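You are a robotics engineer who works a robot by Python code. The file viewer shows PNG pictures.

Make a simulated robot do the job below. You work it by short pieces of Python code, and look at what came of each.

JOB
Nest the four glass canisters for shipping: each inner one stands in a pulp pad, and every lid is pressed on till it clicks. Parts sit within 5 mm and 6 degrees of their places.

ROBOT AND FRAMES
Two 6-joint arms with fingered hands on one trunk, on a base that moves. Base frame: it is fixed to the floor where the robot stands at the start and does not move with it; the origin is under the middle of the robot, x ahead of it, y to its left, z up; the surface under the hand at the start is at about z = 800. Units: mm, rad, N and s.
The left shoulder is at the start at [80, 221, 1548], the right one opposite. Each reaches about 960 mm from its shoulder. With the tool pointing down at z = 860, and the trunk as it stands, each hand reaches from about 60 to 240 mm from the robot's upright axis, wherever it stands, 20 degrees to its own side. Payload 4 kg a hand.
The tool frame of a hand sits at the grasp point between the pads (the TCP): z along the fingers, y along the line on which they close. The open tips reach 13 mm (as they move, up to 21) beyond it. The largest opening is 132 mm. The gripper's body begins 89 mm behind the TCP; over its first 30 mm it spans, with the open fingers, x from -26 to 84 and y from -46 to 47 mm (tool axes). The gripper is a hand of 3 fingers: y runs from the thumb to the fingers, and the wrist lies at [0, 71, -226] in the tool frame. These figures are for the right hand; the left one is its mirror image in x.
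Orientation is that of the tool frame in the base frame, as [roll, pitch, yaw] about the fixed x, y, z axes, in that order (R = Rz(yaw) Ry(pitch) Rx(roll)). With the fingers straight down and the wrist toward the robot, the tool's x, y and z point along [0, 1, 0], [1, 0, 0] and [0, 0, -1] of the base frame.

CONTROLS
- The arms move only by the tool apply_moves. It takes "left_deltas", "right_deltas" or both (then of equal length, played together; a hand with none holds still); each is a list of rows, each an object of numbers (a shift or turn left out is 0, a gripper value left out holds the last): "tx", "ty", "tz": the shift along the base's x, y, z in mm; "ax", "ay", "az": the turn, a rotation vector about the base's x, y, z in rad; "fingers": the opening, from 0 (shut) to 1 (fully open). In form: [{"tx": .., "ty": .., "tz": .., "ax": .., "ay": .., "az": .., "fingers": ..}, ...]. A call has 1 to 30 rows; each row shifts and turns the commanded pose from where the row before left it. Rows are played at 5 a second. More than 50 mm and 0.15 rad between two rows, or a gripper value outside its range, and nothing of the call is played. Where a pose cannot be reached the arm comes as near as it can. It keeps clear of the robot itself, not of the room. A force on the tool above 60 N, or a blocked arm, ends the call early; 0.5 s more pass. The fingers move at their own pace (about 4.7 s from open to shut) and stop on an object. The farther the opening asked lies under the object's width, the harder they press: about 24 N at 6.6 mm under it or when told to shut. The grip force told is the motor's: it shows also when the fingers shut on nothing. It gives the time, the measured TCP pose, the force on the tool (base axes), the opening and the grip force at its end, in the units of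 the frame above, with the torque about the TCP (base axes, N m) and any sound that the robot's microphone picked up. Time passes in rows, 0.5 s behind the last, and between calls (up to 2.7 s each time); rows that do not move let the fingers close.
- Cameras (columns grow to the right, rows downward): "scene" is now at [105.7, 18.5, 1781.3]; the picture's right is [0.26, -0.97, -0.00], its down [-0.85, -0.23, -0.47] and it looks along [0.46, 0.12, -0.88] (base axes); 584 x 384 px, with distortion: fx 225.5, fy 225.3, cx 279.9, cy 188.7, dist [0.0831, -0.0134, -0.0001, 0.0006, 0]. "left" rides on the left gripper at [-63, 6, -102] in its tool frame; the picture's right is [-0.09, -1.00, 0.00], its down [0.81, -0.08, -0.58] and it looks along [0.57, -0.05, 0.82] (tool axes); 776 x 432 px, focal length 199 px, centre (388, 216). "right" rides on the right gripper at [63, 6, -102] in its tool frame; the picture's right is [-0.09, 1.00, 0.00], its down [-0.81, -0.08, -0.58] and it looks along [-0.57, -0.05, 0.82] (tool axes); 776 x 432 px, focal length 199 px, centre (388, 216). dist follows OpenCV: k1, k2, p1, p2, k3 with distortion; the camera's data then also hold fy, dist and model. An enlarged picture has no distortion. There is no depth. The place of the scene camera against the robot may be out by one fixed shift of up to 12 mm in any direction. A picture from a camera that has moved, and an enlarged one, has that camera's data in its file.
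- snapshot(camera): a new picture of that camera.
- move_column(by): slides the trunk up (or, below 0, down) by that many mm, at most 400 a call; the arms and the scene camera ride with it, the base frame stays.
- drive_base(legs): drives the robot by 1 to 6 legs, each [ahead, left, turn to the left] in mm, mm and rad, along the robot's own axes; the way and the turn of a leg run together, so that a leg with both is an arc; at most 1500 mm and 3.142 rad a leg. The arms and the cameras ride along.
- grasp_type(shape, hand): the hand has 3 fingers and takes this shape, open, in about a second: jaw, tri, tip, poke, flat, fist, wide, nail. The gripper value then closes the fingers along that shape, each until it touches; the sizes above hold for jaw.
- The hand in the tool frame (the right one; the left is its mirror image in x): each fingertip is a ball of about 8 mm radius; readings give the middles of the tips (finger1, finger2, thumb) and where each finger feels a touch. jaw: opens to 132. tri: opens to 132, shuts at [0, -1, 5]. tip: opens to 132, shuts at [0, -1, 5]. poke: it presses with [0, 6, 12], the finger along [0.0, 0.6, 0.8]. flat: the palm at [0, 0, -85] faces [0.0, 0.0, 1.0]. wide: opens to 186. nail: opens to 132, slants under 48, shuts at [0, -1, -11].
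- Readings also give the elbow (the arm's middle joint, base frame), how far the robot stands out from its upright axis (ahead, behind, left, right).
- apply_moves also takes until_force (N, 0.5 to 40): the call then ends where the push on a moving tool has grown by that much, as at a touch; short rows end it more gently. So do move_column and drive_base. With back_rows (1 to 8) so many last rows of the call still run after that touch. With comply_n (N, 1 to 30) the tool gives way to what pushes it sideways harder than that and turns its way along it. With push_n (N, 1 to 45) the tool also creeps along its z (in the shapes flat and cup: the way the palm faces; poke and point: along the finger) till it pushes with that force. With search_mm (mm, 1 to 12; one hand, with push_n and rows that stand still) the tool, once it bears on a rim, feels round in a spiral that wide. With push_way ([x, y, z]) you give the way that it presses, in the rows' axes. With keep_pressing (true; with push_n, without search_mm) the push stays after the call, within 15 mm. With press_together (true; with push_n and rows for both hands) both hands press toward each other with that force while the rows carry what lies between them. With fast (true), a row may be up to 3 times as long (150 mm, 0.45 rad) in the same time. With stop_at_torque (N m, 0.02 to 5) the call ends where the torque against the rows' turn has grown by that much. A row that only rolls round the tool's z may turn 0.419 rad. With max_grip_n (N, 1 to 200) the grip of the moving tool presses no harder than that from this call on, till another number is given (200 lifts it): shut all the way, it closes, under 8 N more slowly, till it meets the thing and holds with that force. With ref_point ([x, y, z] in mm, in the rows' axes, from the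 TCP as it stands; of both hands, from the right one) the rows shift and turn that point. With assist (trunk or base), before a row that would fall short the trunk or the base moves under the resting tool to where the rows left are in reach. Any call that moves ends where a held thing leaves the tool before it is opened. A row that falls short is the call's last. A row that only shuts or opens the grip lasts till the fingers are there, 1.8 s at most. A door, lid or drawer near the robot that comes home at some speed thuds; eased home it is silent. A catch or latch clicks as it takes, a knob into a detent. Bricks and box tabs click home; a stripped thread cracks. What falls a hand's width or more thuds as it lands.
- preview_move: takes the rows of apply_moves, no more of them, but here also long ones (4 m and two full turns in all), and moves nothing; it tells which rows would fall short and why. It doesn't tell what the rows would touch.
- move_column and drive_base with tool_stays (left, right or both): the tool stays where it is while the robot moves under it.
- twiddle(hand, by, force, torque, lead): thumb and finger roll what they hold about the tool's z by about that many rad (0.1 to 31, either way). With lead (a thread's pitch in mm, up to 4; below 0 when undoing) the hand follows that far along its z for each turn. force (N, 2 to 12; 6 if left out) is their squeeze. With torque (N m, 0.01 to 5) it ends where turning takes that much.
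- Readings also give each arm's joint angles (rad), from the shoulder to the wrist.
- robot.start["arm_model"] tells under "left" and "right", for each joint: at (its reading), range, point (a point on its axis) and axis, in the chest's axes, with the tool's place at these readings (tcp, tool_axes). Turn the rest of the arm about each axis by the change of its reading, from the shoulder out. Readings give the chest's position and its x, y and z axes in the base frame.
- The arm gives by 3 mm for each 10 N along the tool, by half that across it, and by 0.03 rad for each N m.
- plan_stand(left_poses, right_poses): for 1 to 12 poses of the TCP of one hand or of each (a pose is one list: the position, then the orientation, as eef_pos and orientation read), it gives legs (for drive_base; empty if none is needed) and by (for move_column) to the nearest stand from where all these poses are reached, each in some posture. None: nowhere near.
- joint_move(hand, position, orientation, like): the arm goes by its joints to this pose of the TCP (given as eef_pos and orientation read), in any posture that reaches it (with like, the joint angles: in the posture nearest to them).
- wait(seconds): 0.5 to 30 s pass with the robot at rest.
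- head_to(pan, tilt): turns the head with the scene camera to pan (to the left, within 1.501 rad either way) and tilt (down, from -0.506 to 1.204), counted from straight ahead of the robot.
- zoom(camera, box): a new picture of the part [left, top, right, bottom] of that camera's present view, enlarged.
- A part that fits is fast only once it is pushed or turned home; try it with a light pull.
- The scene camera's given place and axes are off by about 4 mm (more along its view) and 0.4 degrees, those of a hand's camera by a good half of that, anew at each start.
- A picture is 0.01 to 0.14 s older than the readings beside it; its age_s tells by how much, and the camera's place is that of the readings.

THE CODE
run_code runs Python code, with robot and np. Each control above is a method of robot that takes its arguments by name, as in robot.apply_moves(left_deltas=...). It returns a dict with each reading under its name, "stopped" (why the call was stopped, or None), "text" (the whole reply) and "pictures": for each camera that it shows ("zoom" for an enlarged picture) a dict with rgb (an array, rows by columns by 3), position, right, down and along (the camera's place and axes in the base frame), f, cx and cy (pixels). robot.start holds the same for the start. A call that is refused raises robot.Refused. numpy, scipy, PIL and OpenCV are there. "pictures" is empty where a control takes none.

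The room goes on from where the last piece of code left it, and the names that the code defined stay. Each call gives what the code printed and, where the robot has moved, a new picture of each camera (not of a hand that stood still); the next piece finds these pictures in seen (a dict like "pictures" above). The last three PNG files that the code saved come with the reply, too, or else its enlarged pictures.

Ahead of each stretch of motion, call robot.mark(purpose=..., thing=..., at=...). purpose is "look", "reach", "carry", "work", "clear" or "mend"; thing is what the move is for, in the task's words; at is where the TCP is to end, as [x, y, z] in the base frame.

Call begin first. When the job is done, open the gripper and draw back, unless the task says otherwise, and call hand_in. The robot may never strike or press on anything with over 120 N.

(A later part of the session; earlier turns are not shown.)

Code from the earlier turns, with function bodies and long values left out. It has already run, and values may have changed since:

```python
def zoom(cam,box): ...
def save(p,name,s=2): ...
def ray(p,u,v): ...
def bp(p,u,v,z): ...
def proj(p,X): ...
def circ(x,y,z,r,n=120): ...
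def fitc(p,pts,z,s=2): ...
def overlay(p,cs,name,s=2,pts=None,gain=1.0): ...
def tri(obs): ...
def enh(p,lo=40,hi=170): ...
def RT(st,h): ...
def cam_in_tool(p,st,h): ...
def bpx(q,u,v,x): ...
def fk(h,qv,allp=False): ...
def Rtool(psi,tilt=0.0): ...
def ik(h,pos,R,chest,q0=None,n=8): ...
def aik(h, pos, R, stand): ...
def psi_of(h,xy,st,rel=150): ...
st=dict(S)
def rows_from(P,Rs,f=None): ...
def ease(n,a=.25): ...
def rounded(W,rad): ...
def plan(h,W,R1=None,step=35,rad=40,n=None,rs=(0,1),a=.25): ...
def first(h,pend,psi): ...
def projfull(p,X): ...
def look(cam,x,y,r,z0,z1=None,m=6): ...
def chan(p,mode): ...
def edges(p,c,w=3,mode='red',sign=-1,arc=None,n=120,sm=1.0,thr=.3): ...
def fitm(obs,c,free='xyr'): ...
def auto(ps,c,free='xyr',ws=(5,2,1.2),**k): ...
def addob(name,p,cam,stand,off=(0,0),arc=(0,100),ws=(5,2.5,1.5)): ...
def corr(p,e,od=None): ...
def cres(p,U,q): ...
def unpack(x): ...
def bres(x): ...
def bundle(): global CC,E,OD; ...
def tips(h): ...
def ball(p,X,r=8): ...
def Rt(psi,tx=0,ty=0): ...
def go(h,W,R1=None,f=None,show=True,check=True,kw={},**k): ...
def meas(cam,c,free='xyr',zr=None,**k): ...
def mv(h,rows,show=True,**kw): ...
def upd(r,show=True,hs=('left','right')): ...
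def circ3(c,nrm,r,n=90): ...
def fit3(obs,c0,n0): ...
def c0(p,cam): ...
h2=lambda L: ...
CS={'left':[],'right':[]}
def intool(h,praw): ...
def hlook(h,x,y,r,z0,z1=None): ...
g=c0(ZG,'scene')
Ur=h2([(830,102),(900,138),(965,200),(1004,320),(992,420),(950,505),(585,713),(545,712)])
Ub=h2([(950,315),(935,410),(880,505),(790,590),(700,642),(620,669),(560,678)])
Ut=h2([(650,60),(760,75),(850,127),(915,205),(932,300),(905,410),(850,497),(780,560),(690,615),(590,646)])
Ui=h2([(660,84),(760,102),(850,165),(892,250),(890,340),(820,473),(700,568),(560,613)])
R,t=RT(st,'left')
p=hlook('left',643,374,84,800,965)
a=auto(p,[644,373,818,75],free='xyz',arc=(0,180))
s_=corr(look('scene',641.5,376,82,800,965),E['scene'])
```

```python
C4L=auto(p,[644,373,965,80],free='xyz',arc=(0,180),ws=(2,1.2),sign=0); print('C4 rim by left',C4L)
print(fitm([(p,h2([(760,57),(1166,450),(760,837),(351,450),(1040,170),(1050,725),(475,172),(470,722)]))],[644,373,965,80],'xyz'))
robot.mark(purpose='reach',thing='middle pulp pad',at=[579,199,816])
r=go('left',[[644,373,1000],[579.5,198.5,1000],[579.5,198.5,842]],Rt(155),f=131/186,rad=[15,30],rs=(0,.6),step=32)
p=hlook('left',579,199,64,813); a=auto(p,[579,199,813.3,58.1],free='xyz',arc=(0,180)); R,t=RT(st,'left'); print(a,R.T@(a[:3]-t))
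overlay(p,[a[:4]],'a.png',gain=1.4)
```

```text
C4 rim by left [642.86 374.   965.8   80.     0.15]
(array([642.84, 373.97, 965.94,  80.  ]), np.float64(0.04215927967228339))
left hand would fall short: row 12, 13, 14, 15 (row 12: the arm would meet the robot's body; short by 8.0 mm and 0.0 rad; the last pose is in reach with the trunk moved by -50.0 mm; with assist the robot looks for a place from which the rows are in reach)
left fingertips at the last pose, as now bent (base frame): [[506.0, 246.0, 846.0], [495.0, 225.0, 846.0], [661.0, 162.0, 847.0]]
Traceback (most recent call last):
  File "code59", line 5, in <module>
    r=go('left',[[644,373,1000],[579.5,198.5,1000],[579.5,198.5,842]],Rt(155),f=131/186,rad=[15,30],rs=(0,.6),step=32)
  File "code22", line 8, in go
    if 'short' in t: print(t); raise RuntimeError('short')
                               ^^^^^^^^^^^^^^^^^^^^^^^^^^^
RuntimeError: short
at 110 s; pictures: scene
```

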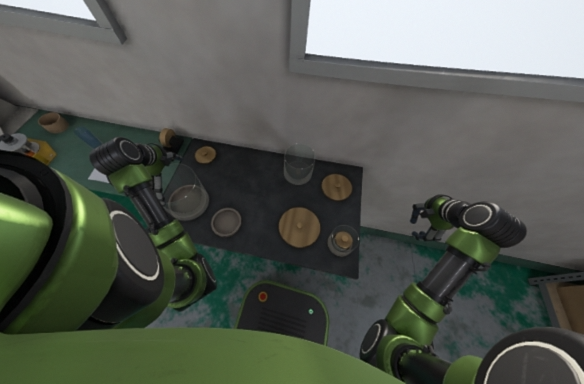

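```python
for psi in (175,168,135,120,105):
    P,Rs=plan('left',[[644,373,1000],[579.5,198.5,1000],[579.5,198.5,813]],Rt(psi),rad=[15,30],rs=(0,.6),step=32)
    print(psi,aik('left',P[-1],Rs[-1],[204,-66,-.107,1420]),robot.preview_move(left_deltas=rows_from(P,Rs))['text'].split('\n')[0])
```

```text
175 (array([ 0.4 , -0.48,  2.08,  0.3 , -0.96,  2.67]), np.float64(428.3173199949179), array([ 173.14,  105.21, 1070.23])) left hand would fall short: row 10, 11, 12, 13, 14, 15, 16 (row 10: the arm would meet the robot's body; short by 15.0 mm and 0.0 rad; the last pose is in reach with the trunk moved by 100.0 mm; with assist the robot looks for a place from which the rows are in reach)
168 (array([ 0.44, -0.47,  2.08,  0.4 , -1.02,  2.49]), np.float64(430.1606599840585), array([ 178.29,  101.43, 1068.76])) left hand would fall short: row 11, 12, 13, 14, 15, 16 (row 11: the arm would meet the robot's body; short by 30.0 mm and 0.0 rad; the last pose is in reach with the trunk moved by 100.0 mm; with assist the robot looks for a place from which the rows are in reach)
135 (array([ 0.55, -0.39,  2.02,  0.66, -1.41,  1.88]), np.float64(446.0530896515467), array([ 211.76,  100.32, 1058.44])) every row is in reach
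120 (array([ 0.57, -0.34,  1.99,  0.7 , -1.59,  1.67]), np.float64(456.0018662217157), array([ 228.52,  106.89, 1053.71])) every row is in reach
105 (array([ 0.56, -0.29,  1.95,  0.7 , -1.77,  1.48]), np.float64(466.6378646042695), array([ 244.81,  115.33, 1049.83])) left hand would fall short: row 10, 11, 12 (row 10: joint 5 at its end (1 is at the shoulder); short by 4.0 mm and 0.035 rad; another posture of the arm reaches the last pose; with assist the robot looks for a place from which the rows are in reach)
at 110 s; pictures: scene
```

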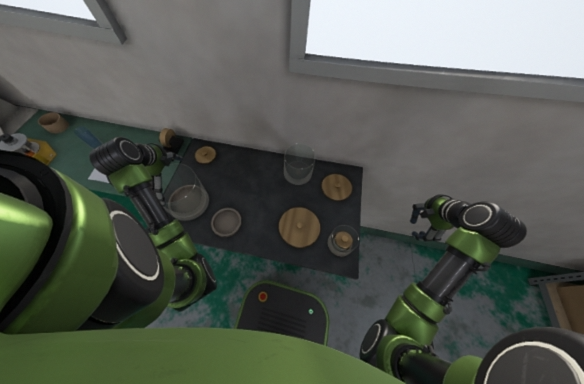

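```python
r=go('left',[[644,373,1000],[579.5,198.5,1000],[579.5,198.5,842]],Rt(132),f=131/186*132,rad=[15,30],rs=(0,.6),step=32)
p=hlook('left',579,199,64,813); a=auto(p,[579,199,813.3,58.1],free='xyz',arc=(0,180)); R,t=RT(st,'left'); print(a,R.T@(a[:3]-t))
overlay(p,[a[:4]],'a.png',gain=1.4)
```

```text
time_s: 113.7
left_eef_pos: [580.8, 199.2, 842.9]
left_orientation: [-3.138, 0.002, -2.407]
left_contact_force: [0.4, 0.4, 0.6]
left_torque: [-0.01, 0.04, 0.01]
left_width: 131.1
left_grasp_force: 0.0
left_fingertips: [[-12.4, 74.1, 6.3], [12.7, 73.9, 5.9], [0.1, -74.6, 4.0]]
left_joint angles: [0.56, -0.358, 0.0, 2.077, 0.672, -1.504, 1.878]
--
[580.25 199.3  812.89  58.1    0.09] [ 0.4   0.56 30.  ]
at 114 s; pictures: scene, left, a.png
```

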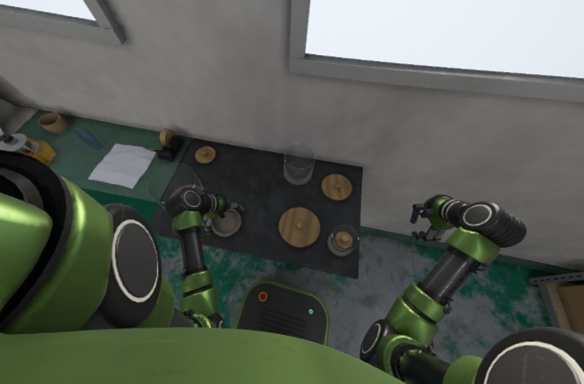

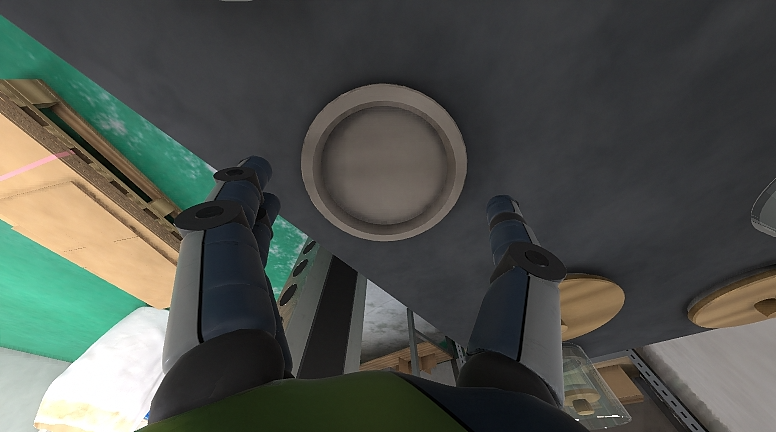

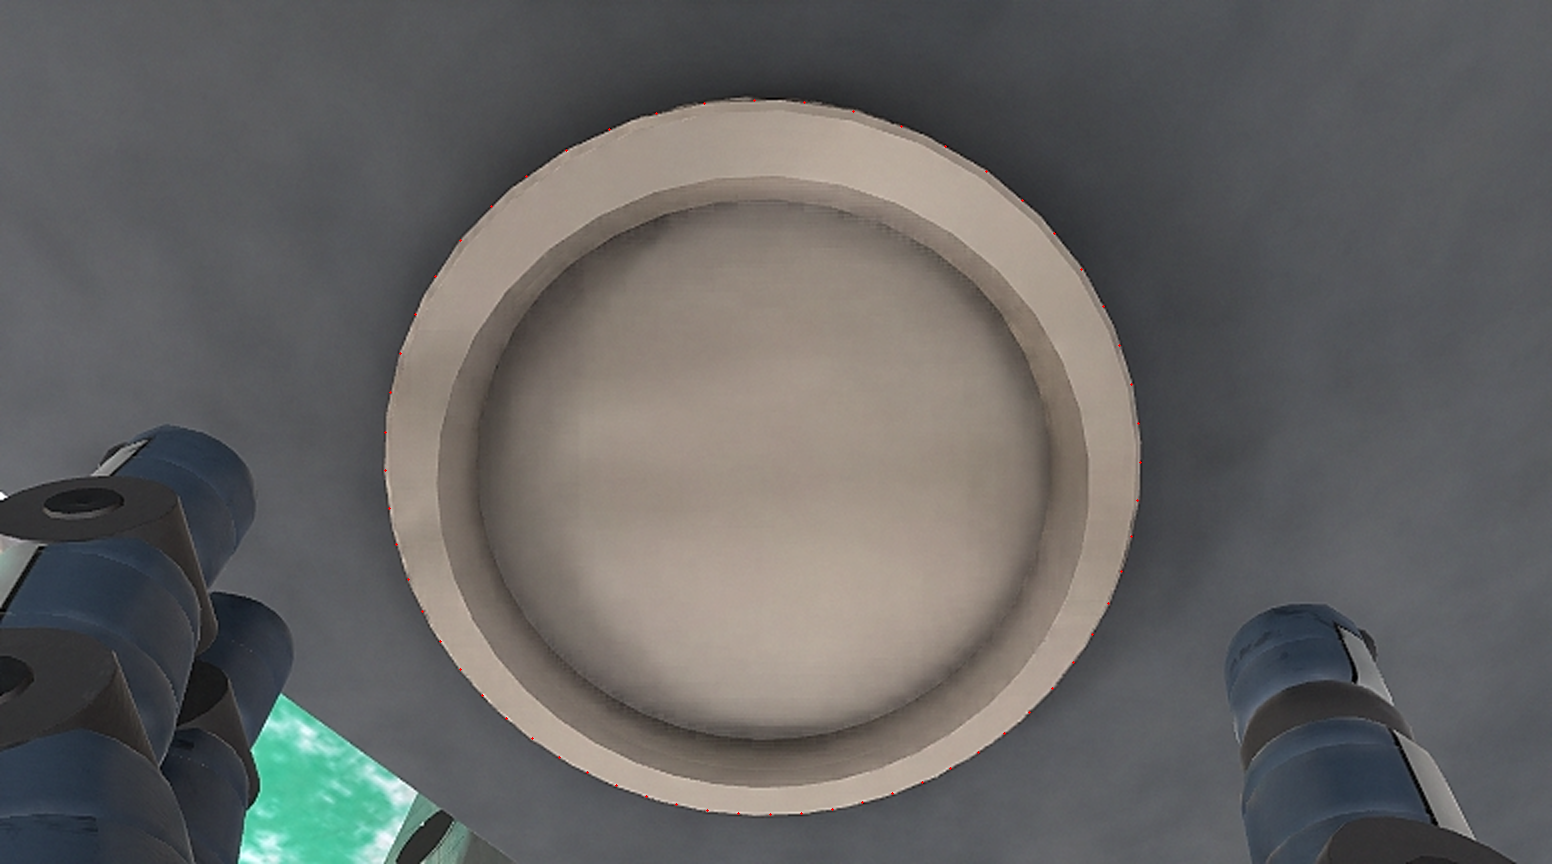

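```python
r=mv('left',[dict(tz=-4,tx=-.4),dict(tz=-8),dict(tz=-8),dict(tz=-5.3)],show=False)
r=mv('left',[dict(fingers=0),{},{}])
s_=corr(look('scene',854,-50,66,800,926),E['scene'])
b=auto(s_,[854,-50,800,63.1],free='xy',arc=(100,180),ws=(3,2,1.2)); print('C3 bot',b)
if st['left_grasp_force']>4 and not r['stopped']:
    robot.mark(purpose='carry',thing='middle pulp pad',at=[855,-51,938])
    r=go('left',[[580,199,962],[b[0]+1.5,b[1]-1.5,962],[b[0]+1.5,b[1]-1.5,950]],Rt(135),rad=[110,11],step=30)
    R,t=RT(st,'left')
    p=hlook('left',b[0],b[1],72,900,947); a=auto(p,[t[0],t[1],t[2]-4.5,58.1],free='xyz',arc=(0,180)); print(a,R.T@(a[:3]-t))
    cs=[a[:4],(b[0],b[1],925,63.1),(b[0],b[1],800,63.1)]
    overlay(p,cs,'a.png',gain=1.4)
    q=corr(look('right',b[0],b[1],70,880,950),E['right']); overlay(q,cs,'b.png',gain=1.4)
    s_=corr(look('scene',b[0],b[1],70,800,950),E['scene']); overlay(s_,cs,'c.png',gain=1.5)
```

```text
time_s: 116.6
left_eef_pos: [580.3, 197.8, 817.6]
left_orientation: [-3.138, 0.004, -2.407]
left_contact_force: [-0.8, -0.2, 0.3]
left_mean force: [0.08, 0.04, 0.0]
left_torque: [-0.01, 0.03, -0.03]
left_width: 110.6
left_grasp_force: 8.1
left_fingertips: [[-12.3, 64.2, 6.3], [12.2, 63.1, 5.2], [-0.4, -61.5, 4.1]]
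left_touch: [[-10.9, 57.9, 6.2], [10.0, 59.1, 5.2], [-0.1, -56.3, 4.9]]
left_joint angles: [0.56, -0.361, 0.0, 2.005, 0.675, -1.445, 1.831]
--
C3 bot [855.77 -51.24 800.    63.1    0.07]
time_s: 121.6
left_eef_pos: [857.4, -51.8, 949.4]
left_orientation: [3.135, -0.003, -2.352]
left_contact_force: [0.0, -0.1, -0.1]
left_torque: [-0.01, 0.01, -0.04]
left_width: 110.1
left_grasp_force: 8.3
left_fingertips: [[-12.3, 64.2, 6.3], [12.2, 63.1, 5.2], [-0.4, -61.5, 4.1]]
left_touch: [[-11.2, 57.4, 6.0], [10.1, 58.2, 4.8], [0.3, -55.7, 3.4]]
left_joint angles: [-0.176, 0.41, 0.0, 1.522, 0.323, -1.314, 2.66]
--
[855.75 -50.11 945.4   58.1    0.11] [-0.05  2.33  4.01]
at 122 s; pictures: scene, left, a.png, b.png, c.png
```

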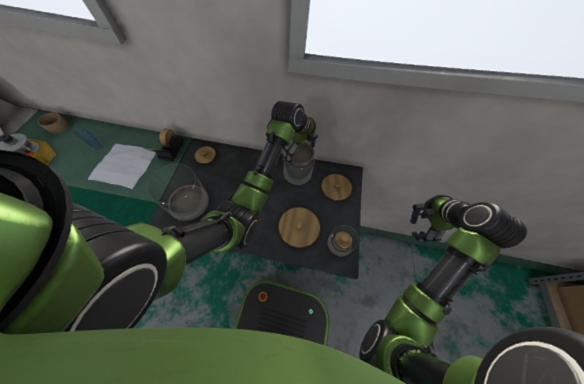

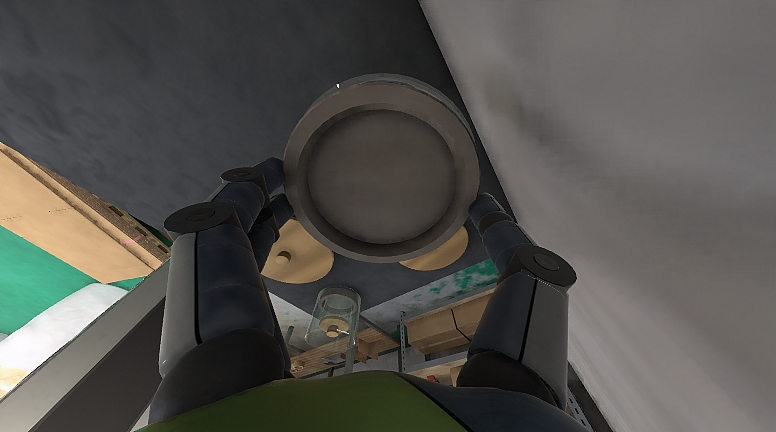

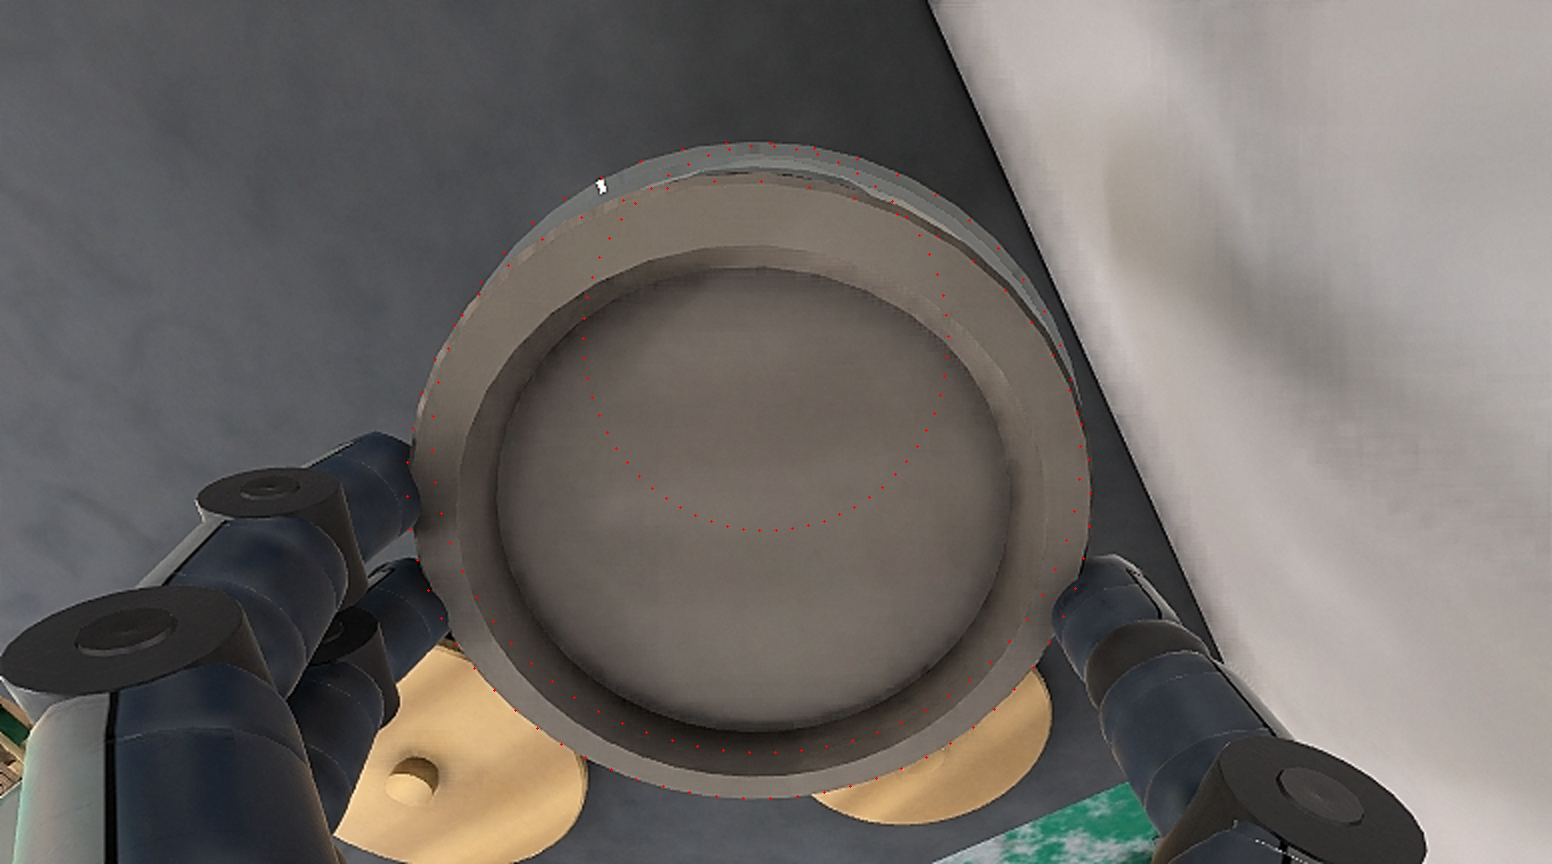

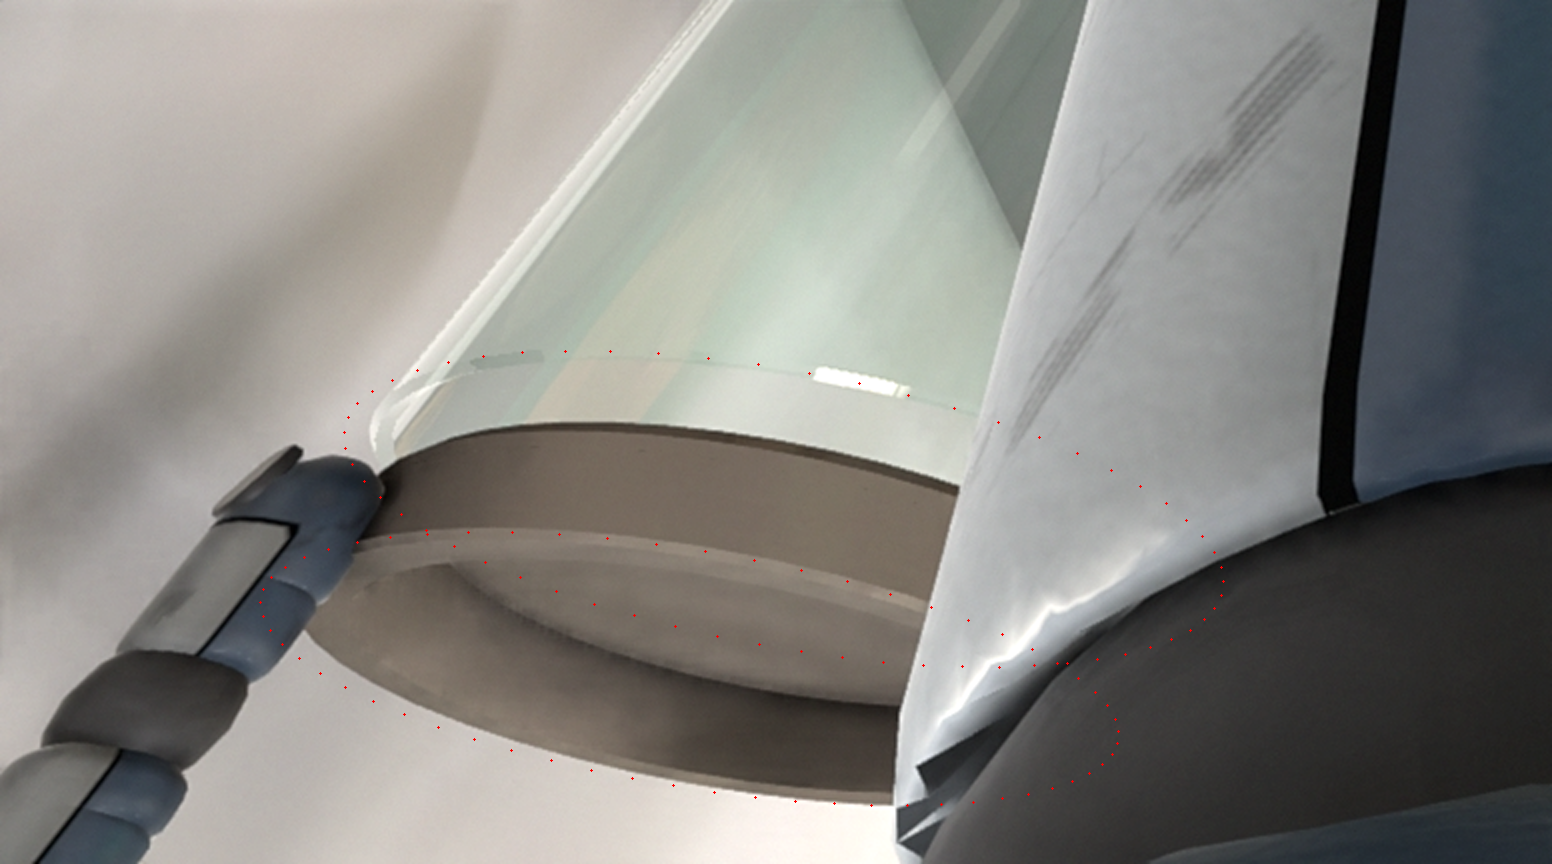

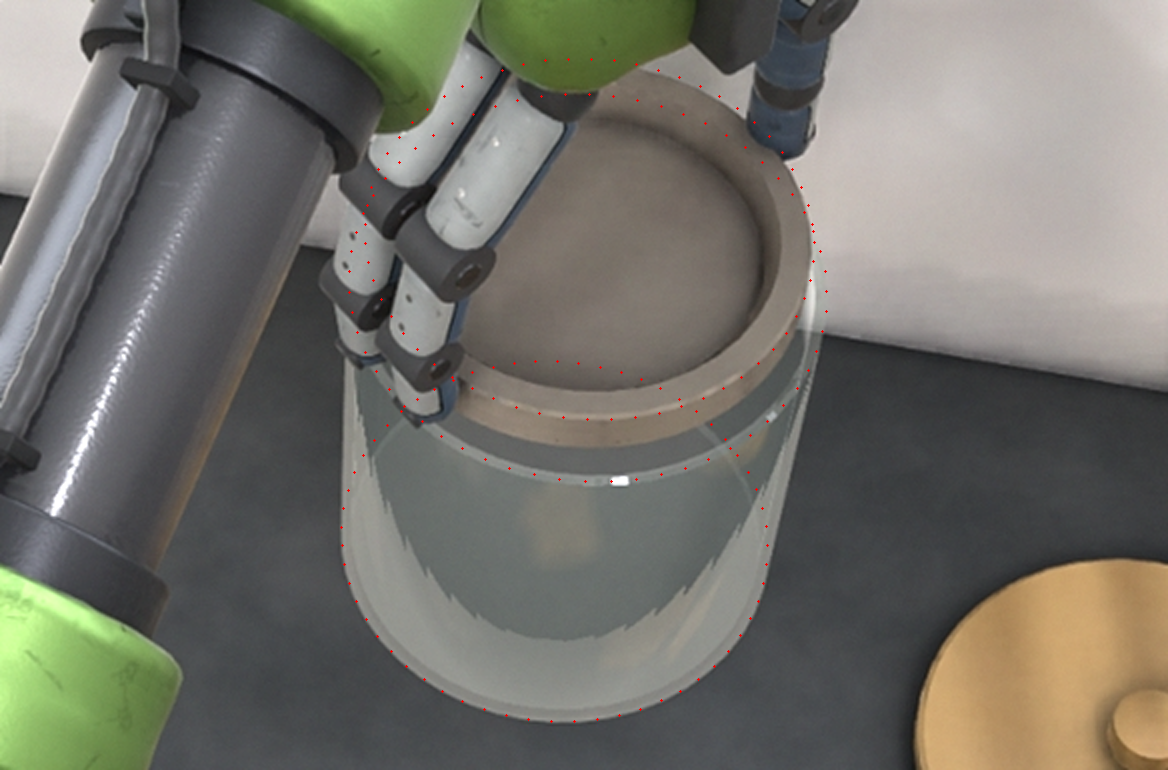

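```python
r=mv('left',[dict(tx=.2,ty=-1,tz=-2),dict(tz=-3),dict(tz=-2.5),dict(tz=-1.5),dict(tz=-1.5)],until_force=2.5)
R,t=RT(st,'left')
p=hlook('left',b[0],b[1],72,900,940); a=auto(p,[t[0]-1.6,t[1]+1.6,t[2]-4,58.1],free='xyz',arc=(0,180),ws=(3,2,1.2)); print(a,R.T@(a[:3]-t))
overlay(p,[(a[0],a[1],925,63.1)],'a.png',gain=1.6)
q=corr(look('right',b[0],b[1],70,880,950),E['right']); overlay(q,[],'b.png',gain=1.4)
```

```text
time_s: 123.0
left_eef_pos: [856.6, -53.3, 939.4]
left_orientation: [3.135, -0.003, -2.352]
left_contact_force: [0.5, -0.3, 0.0]
left_torque: [-0.01, 0.03, -0.02]
left_width: 110.5
left_grasp_force: 8.4
left_fingertips: [[-12.3, 64.2, 6.3], [11.0, 62.4, 5.8], [-0.4, -61.5, 4.1]]
left_touch: [[-11.7, 57.9, 5.6], [11.1, 58.3, 6.2], [-0.2, -56.4, 3.8]]
left_joint angles: [-0.18, 0.405, 0.0, 1.497, 0.325, -1.286, 2.653]
--
[855.15 -51.52 935.1   58.1    0.13] [-0.25  2.26  4.31]
at 123 s; pictures: scene, left, a.png, b.png
```

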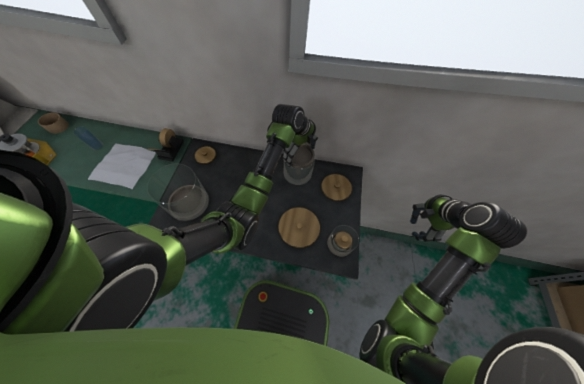

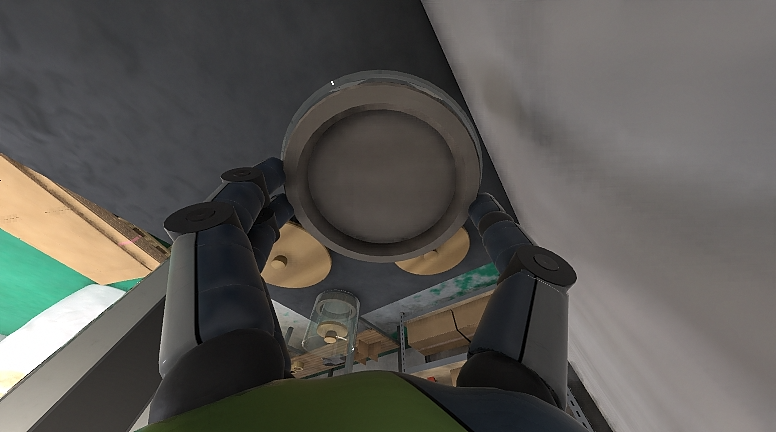

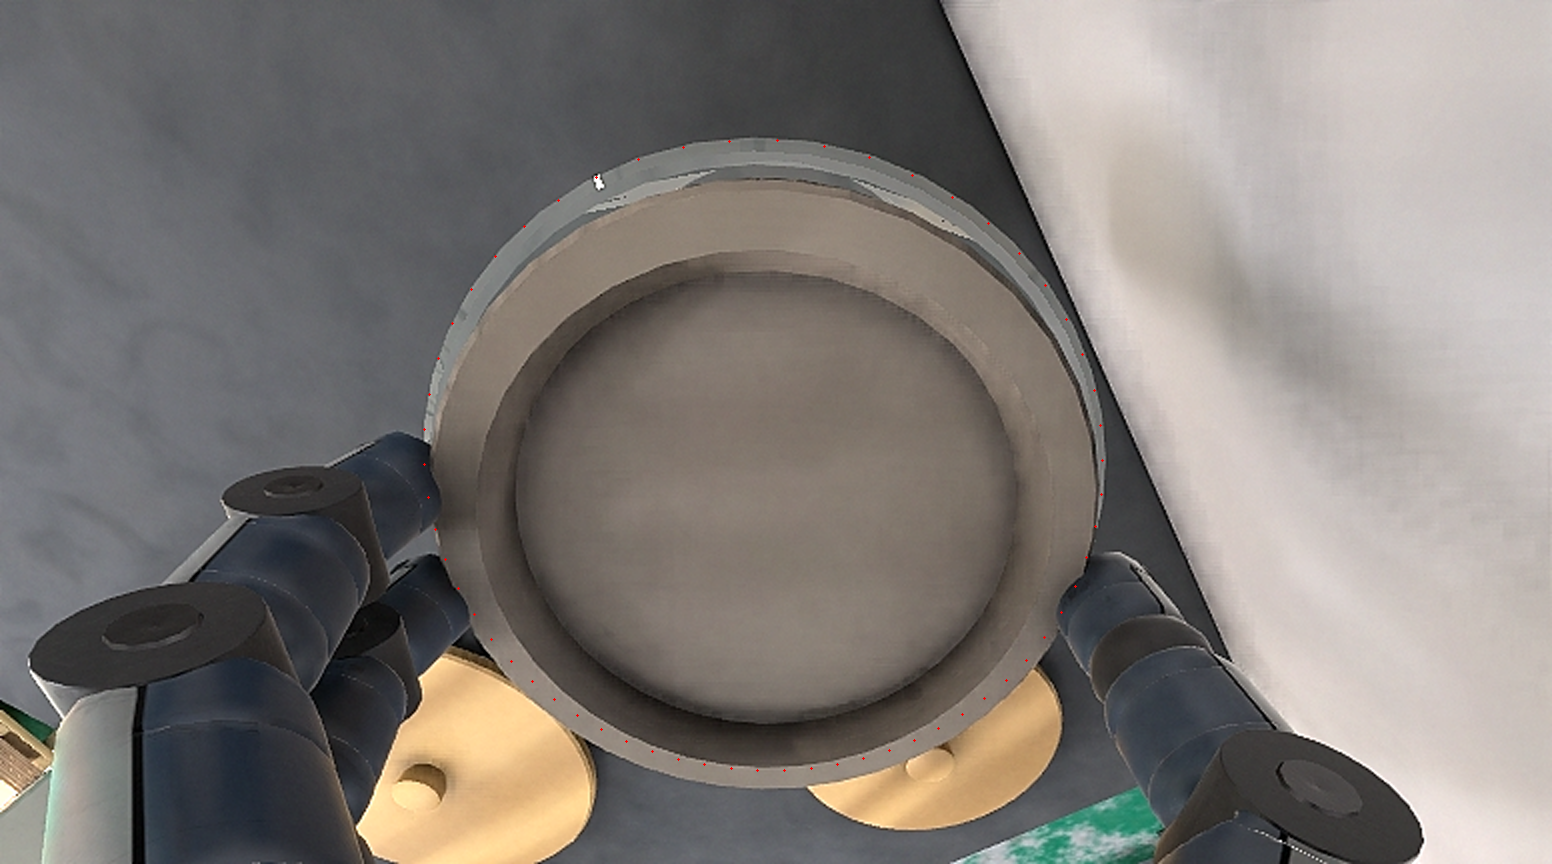

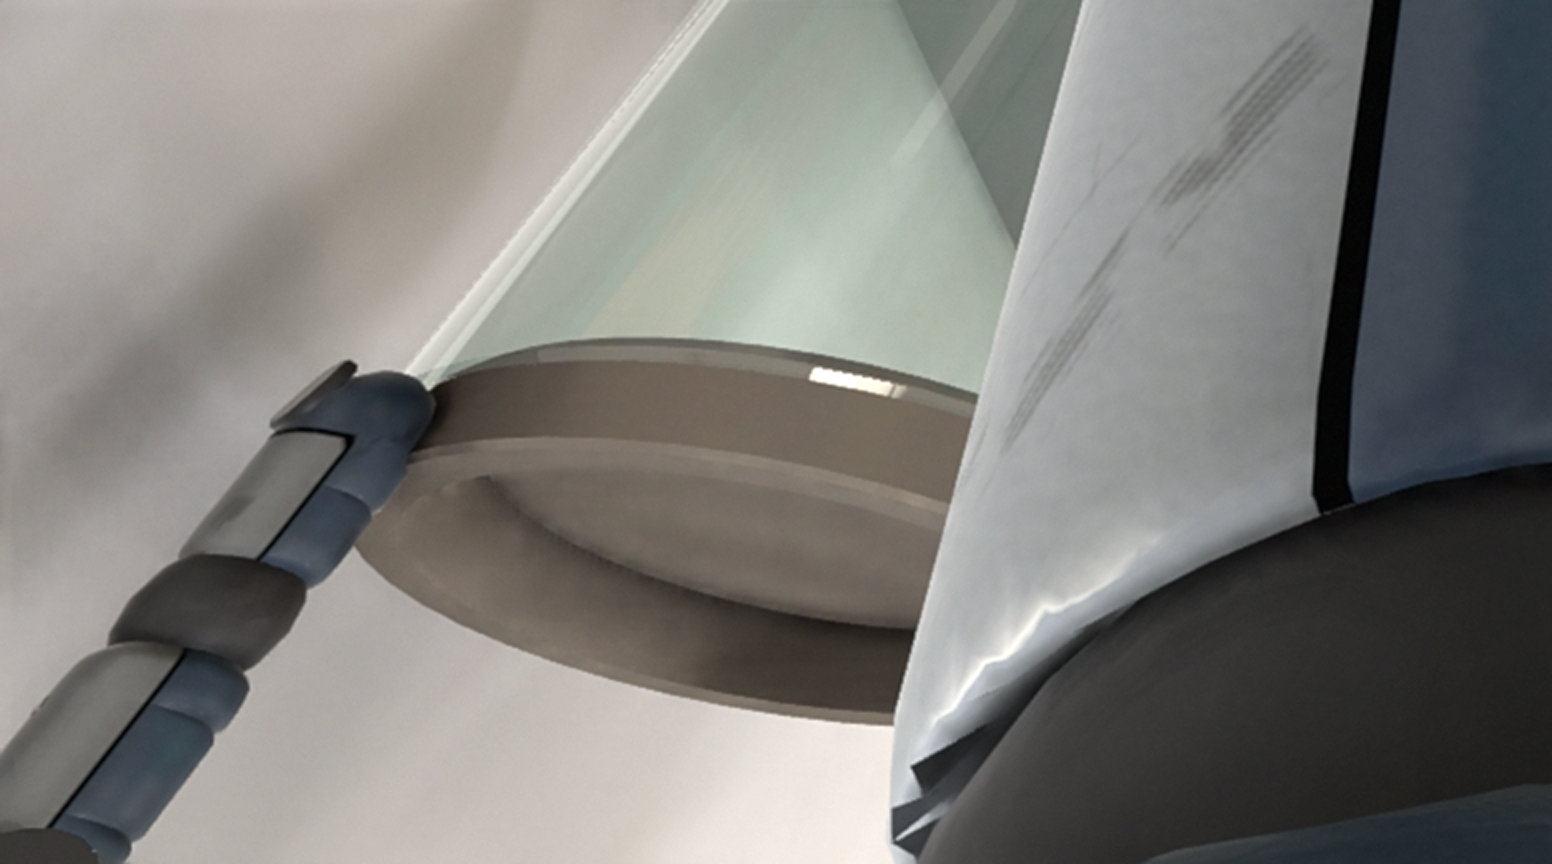

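```python
robot.mark(purpose='clear',thing='middle pulp pad',at=[857,-53,952])
r=mv('left',[dict(fingers=124/186),{},dict(tz=4),dict(tz=8)])
p=hlook('left',855,-51,68,800,926); a=auto(p,[855,-51.5,818,58.1],free='xyz',arc=(0,140)); print(a); P2L=a
C3L=auto(p,[855,-51.5,925,63.1],free='xyz',arc=(0,180),ws=(1.5,1),sign=0); print(C3L)
overlay(p,[a[:4],C3L[:4]],'a.png',gain=1.6)
s_=corr(look('scene',855,-51,68,800,926),E['scene']); overlay(s_,[],'c.png',gain=1.5)
```

```text
time_s: 125.1
left_eef_pos: [857.1, -54.6, 949.3]
left_orientation: [3.137, -0.003, -2.352]
left_contact_force: [-0.3, -0.6, -0.1]
left_torque: [0.01, 0.04, -0.01]
left_width: 123.0
left_grasp_force: 0.0
left_fingertips: [[-11.6, 70.4, 4.3], [11.8, 69.8, 4.7], [-0.7, -71.0, 4.3]]
left_joint angles: [-0.18, 0.412, 0.0, 1.522, 0.321, -1.312, 2.663]
--
[854.84 -53.69 816.43  58.1    0.18]
[856.25 -52.45 924.76  63.1    0.08]
at 125 s; pictures: scene, left, a.png, c.png
```

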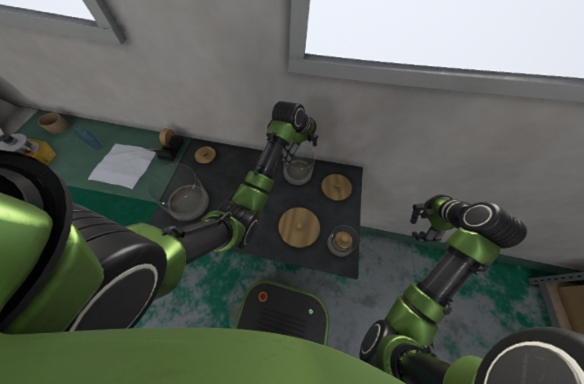

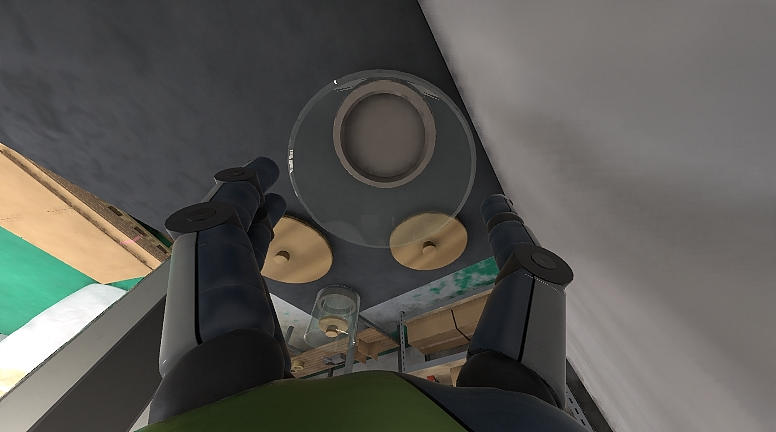

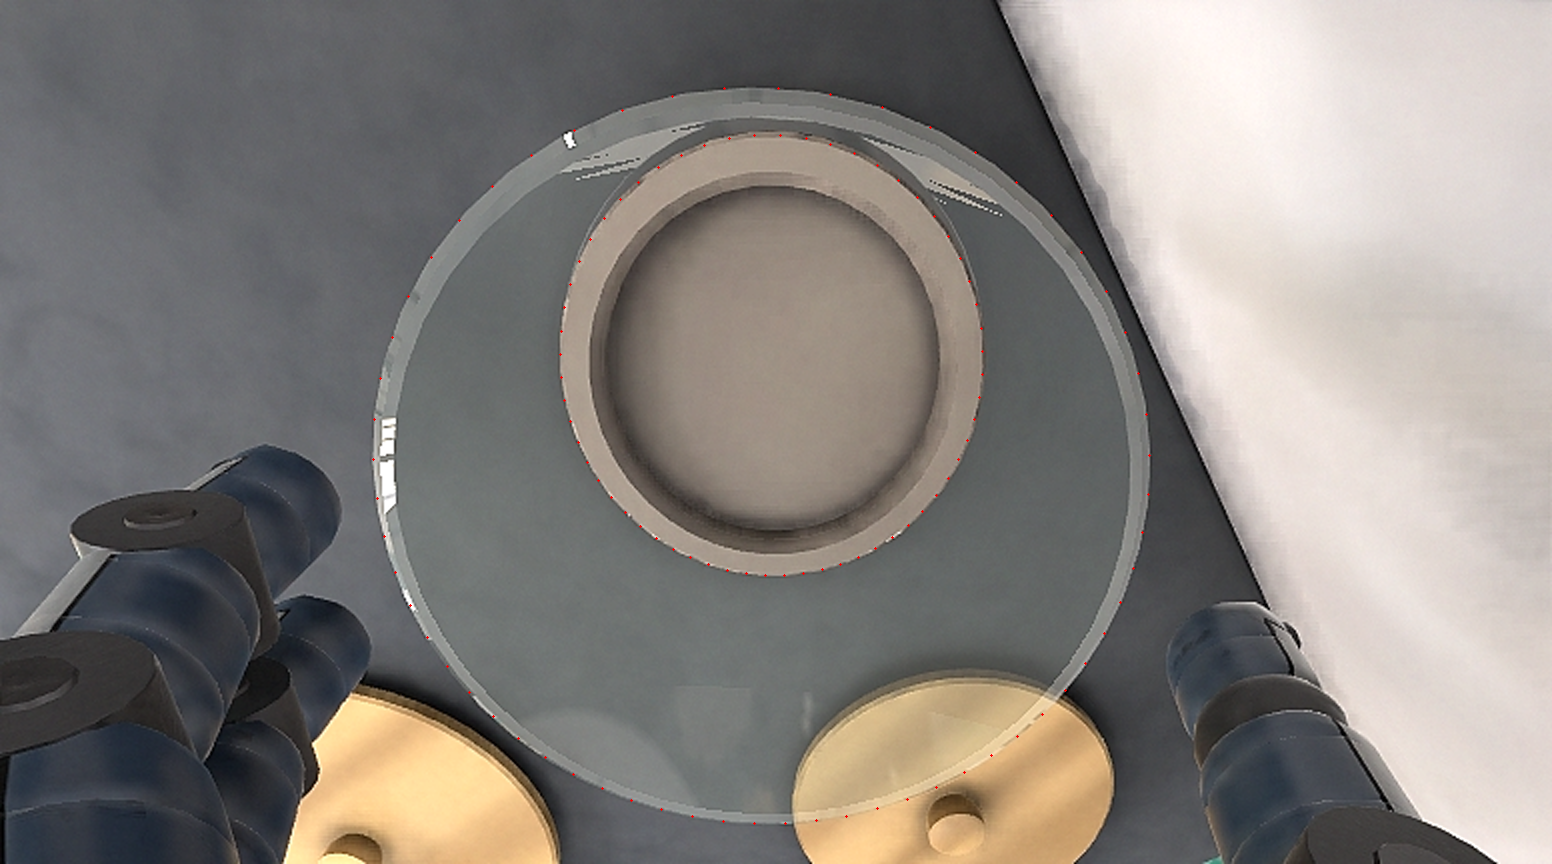

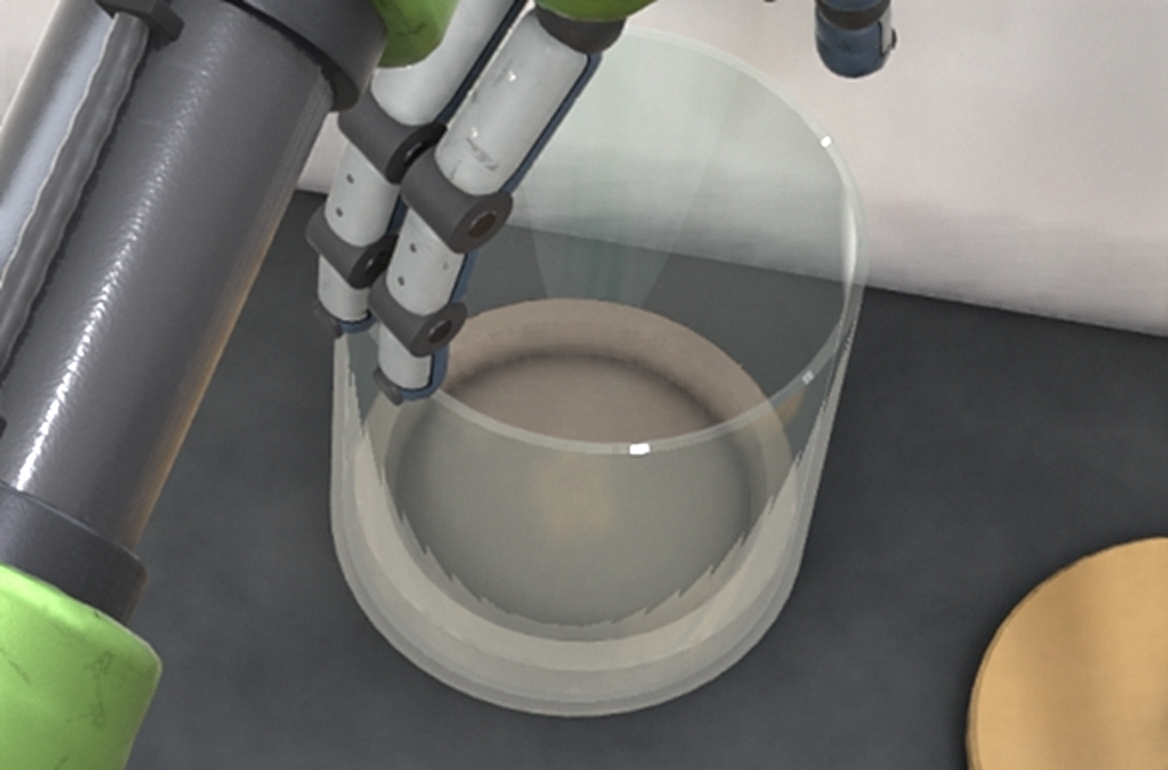

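```python
print('dispenser',bp(g,210,90,800),bp(g,258,10,800))
robot.mark(purpose='reach',thing='second lid',at=[884,378,828])
r=upd(robot.grasp_type(shape='jaw',hand='left'),False)
r=go('left',[[860,20,965],[882.5,378.3,930],[882.5,378.3,846]],Rt(168),f=32,rad=[40,70],n=21)
p=hlook('left',882,378,52,812,826); a=auto(p,[882,378.5,812,46],free='xyz',arc=(0,150),mode='warm'); R,t=RT(st,'left'); print(a,R.T@(a[:3]-t))
overlay(p,[a[:4]],'a.png',gain=1.4); print(np.mean(CS['left'],0)[:3])
```

```text
dispenser [828.14 515.95 800.  ] [939.23 506.62 800.  ]
time_s: 130.6
left_eef_pos: [883.8, 381.0, 847.0]
left_orientation: [3.14, 0.001, -1.781]
left_contact_force: [0.7, 0.1, -0.4]
left_torque: [-0.01, -0.04, -0.02]
left_width: 32.8
left_grasp_force: 0.1
left_fingertips: [[-11.9, 23.7, 5.3], [11.7, 23.2, 5.1], [-0.1, -25.6, 3.6]]
left_joint angles: [0.569, 0.527, 0.0, 1.035, 0.483, -1.035, 2.33]
--
[882.09 378.19 811.57  46.     0.01] [ 3.14  1.03 35.43]
[ -62.96    7.3  -102.26]
at 131 s; pictures: scene, left, a.png
```

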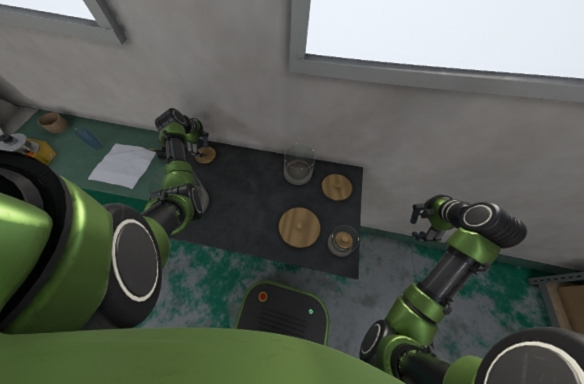

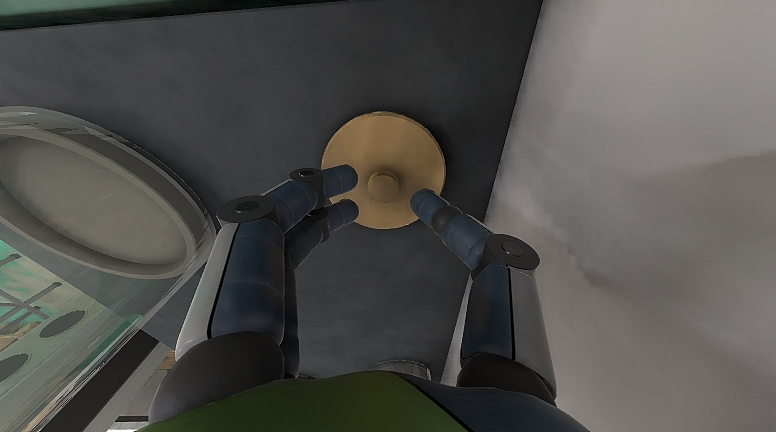

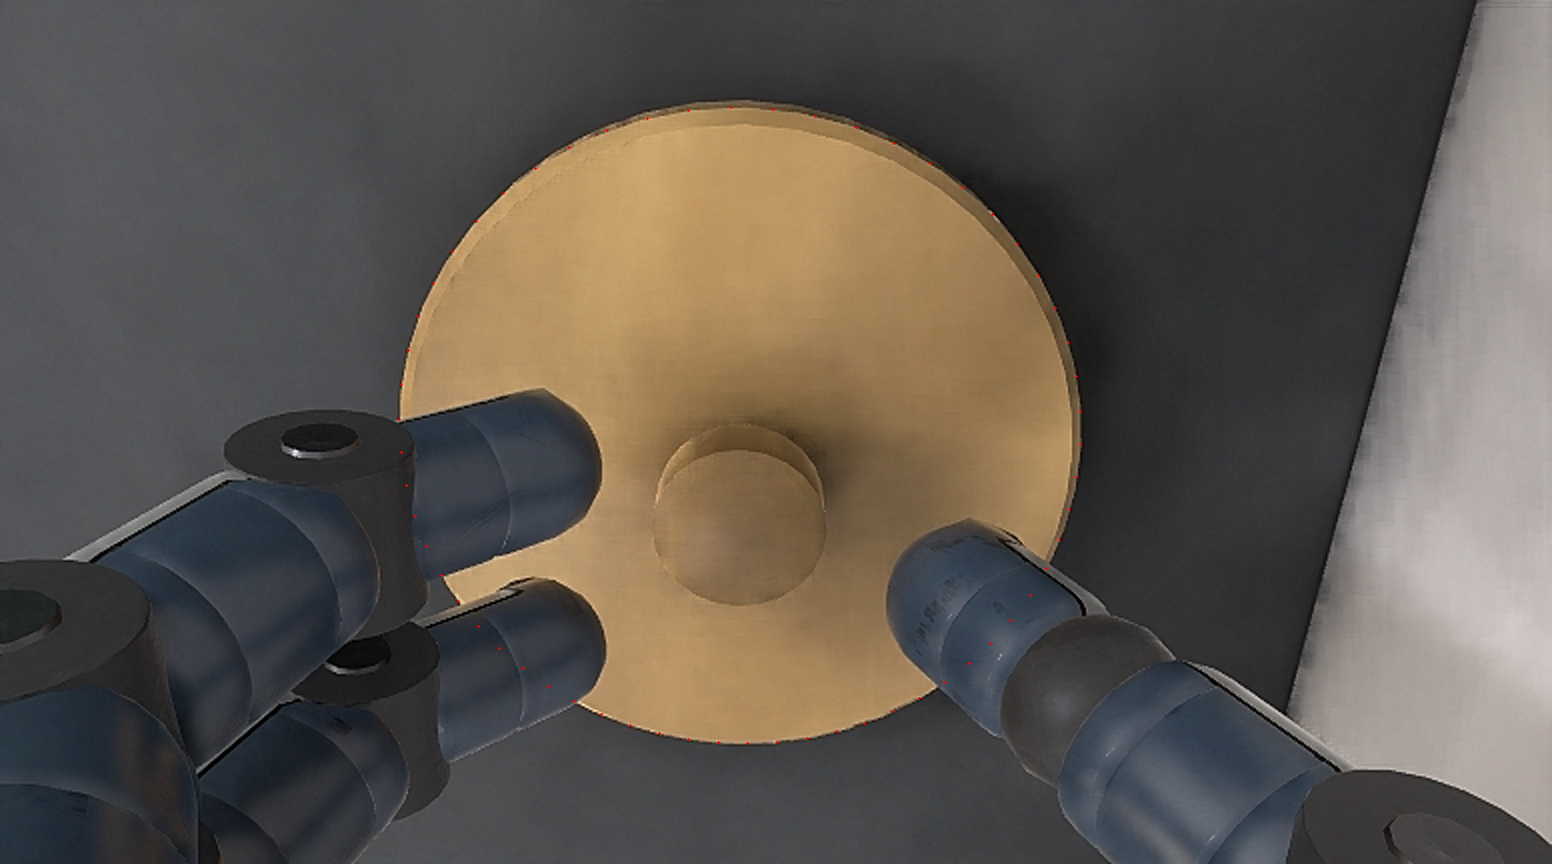

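```python
for u,v,z in((522,469,5.3),(536,646,5.1),(968,603,3.6)): print(R.T@(bp(p,u/2,v/2,t[2]-z)-t))
d=R@((R.T@(a[:3]-t)-[0.3,2.5,0])*[1,1,0])
r=mv('left',[dict(tx=d[0]/2,ty=d[1]/2,tz=-4)]*2+[dict(tz=-4),dict(tz=-3),dict(tz=-2),dict(tz=-1.5),dict(tz=-1)],until_force=2.5)
p=hlook('left',882,378,52,812,826); a=auto(p,a[:4],free='xyz',arc=(0,150),mode='warm'); R,t=RT(st,'left'); print(a,R.T@(a[:3]-t))
overlay(p,[a[:4]],'a.png',gain=1.4)
```

```text
[-10.27  25.05   5.35]
[12.2  24.12  5.13]
[  0.74 -25.05   3.56]
time_s: 132.4
left_eef_pos: [882.7, 377.3, 828.2]
left_orientation: [3.14, 0.003, -1.781]
left_contact_force: [0.7, 0.5, 1.2]
left_torque: [0.02, -0.02, -0.01]
left_width: 32.6
left_grasp_force: 0.2
left_fingertips: [[-11.9, 23.7, 5.3], [11.7, 23.2, 5.1], [-0.1, -25.6, 3.6]]
left_touch: [[-10.6, 23.1, 14.6], -, [2.2, -26.7, 14.4]]
left_joint angles: [0.564, 0.534, 0.0, 0.967, 0.497, -0.977, 2.302]
--
[880.03 378.01 812.01  46.     0.  ] [-0.09  2.74 16.19]
at 132 s; pictures: scene, left, a.png
```

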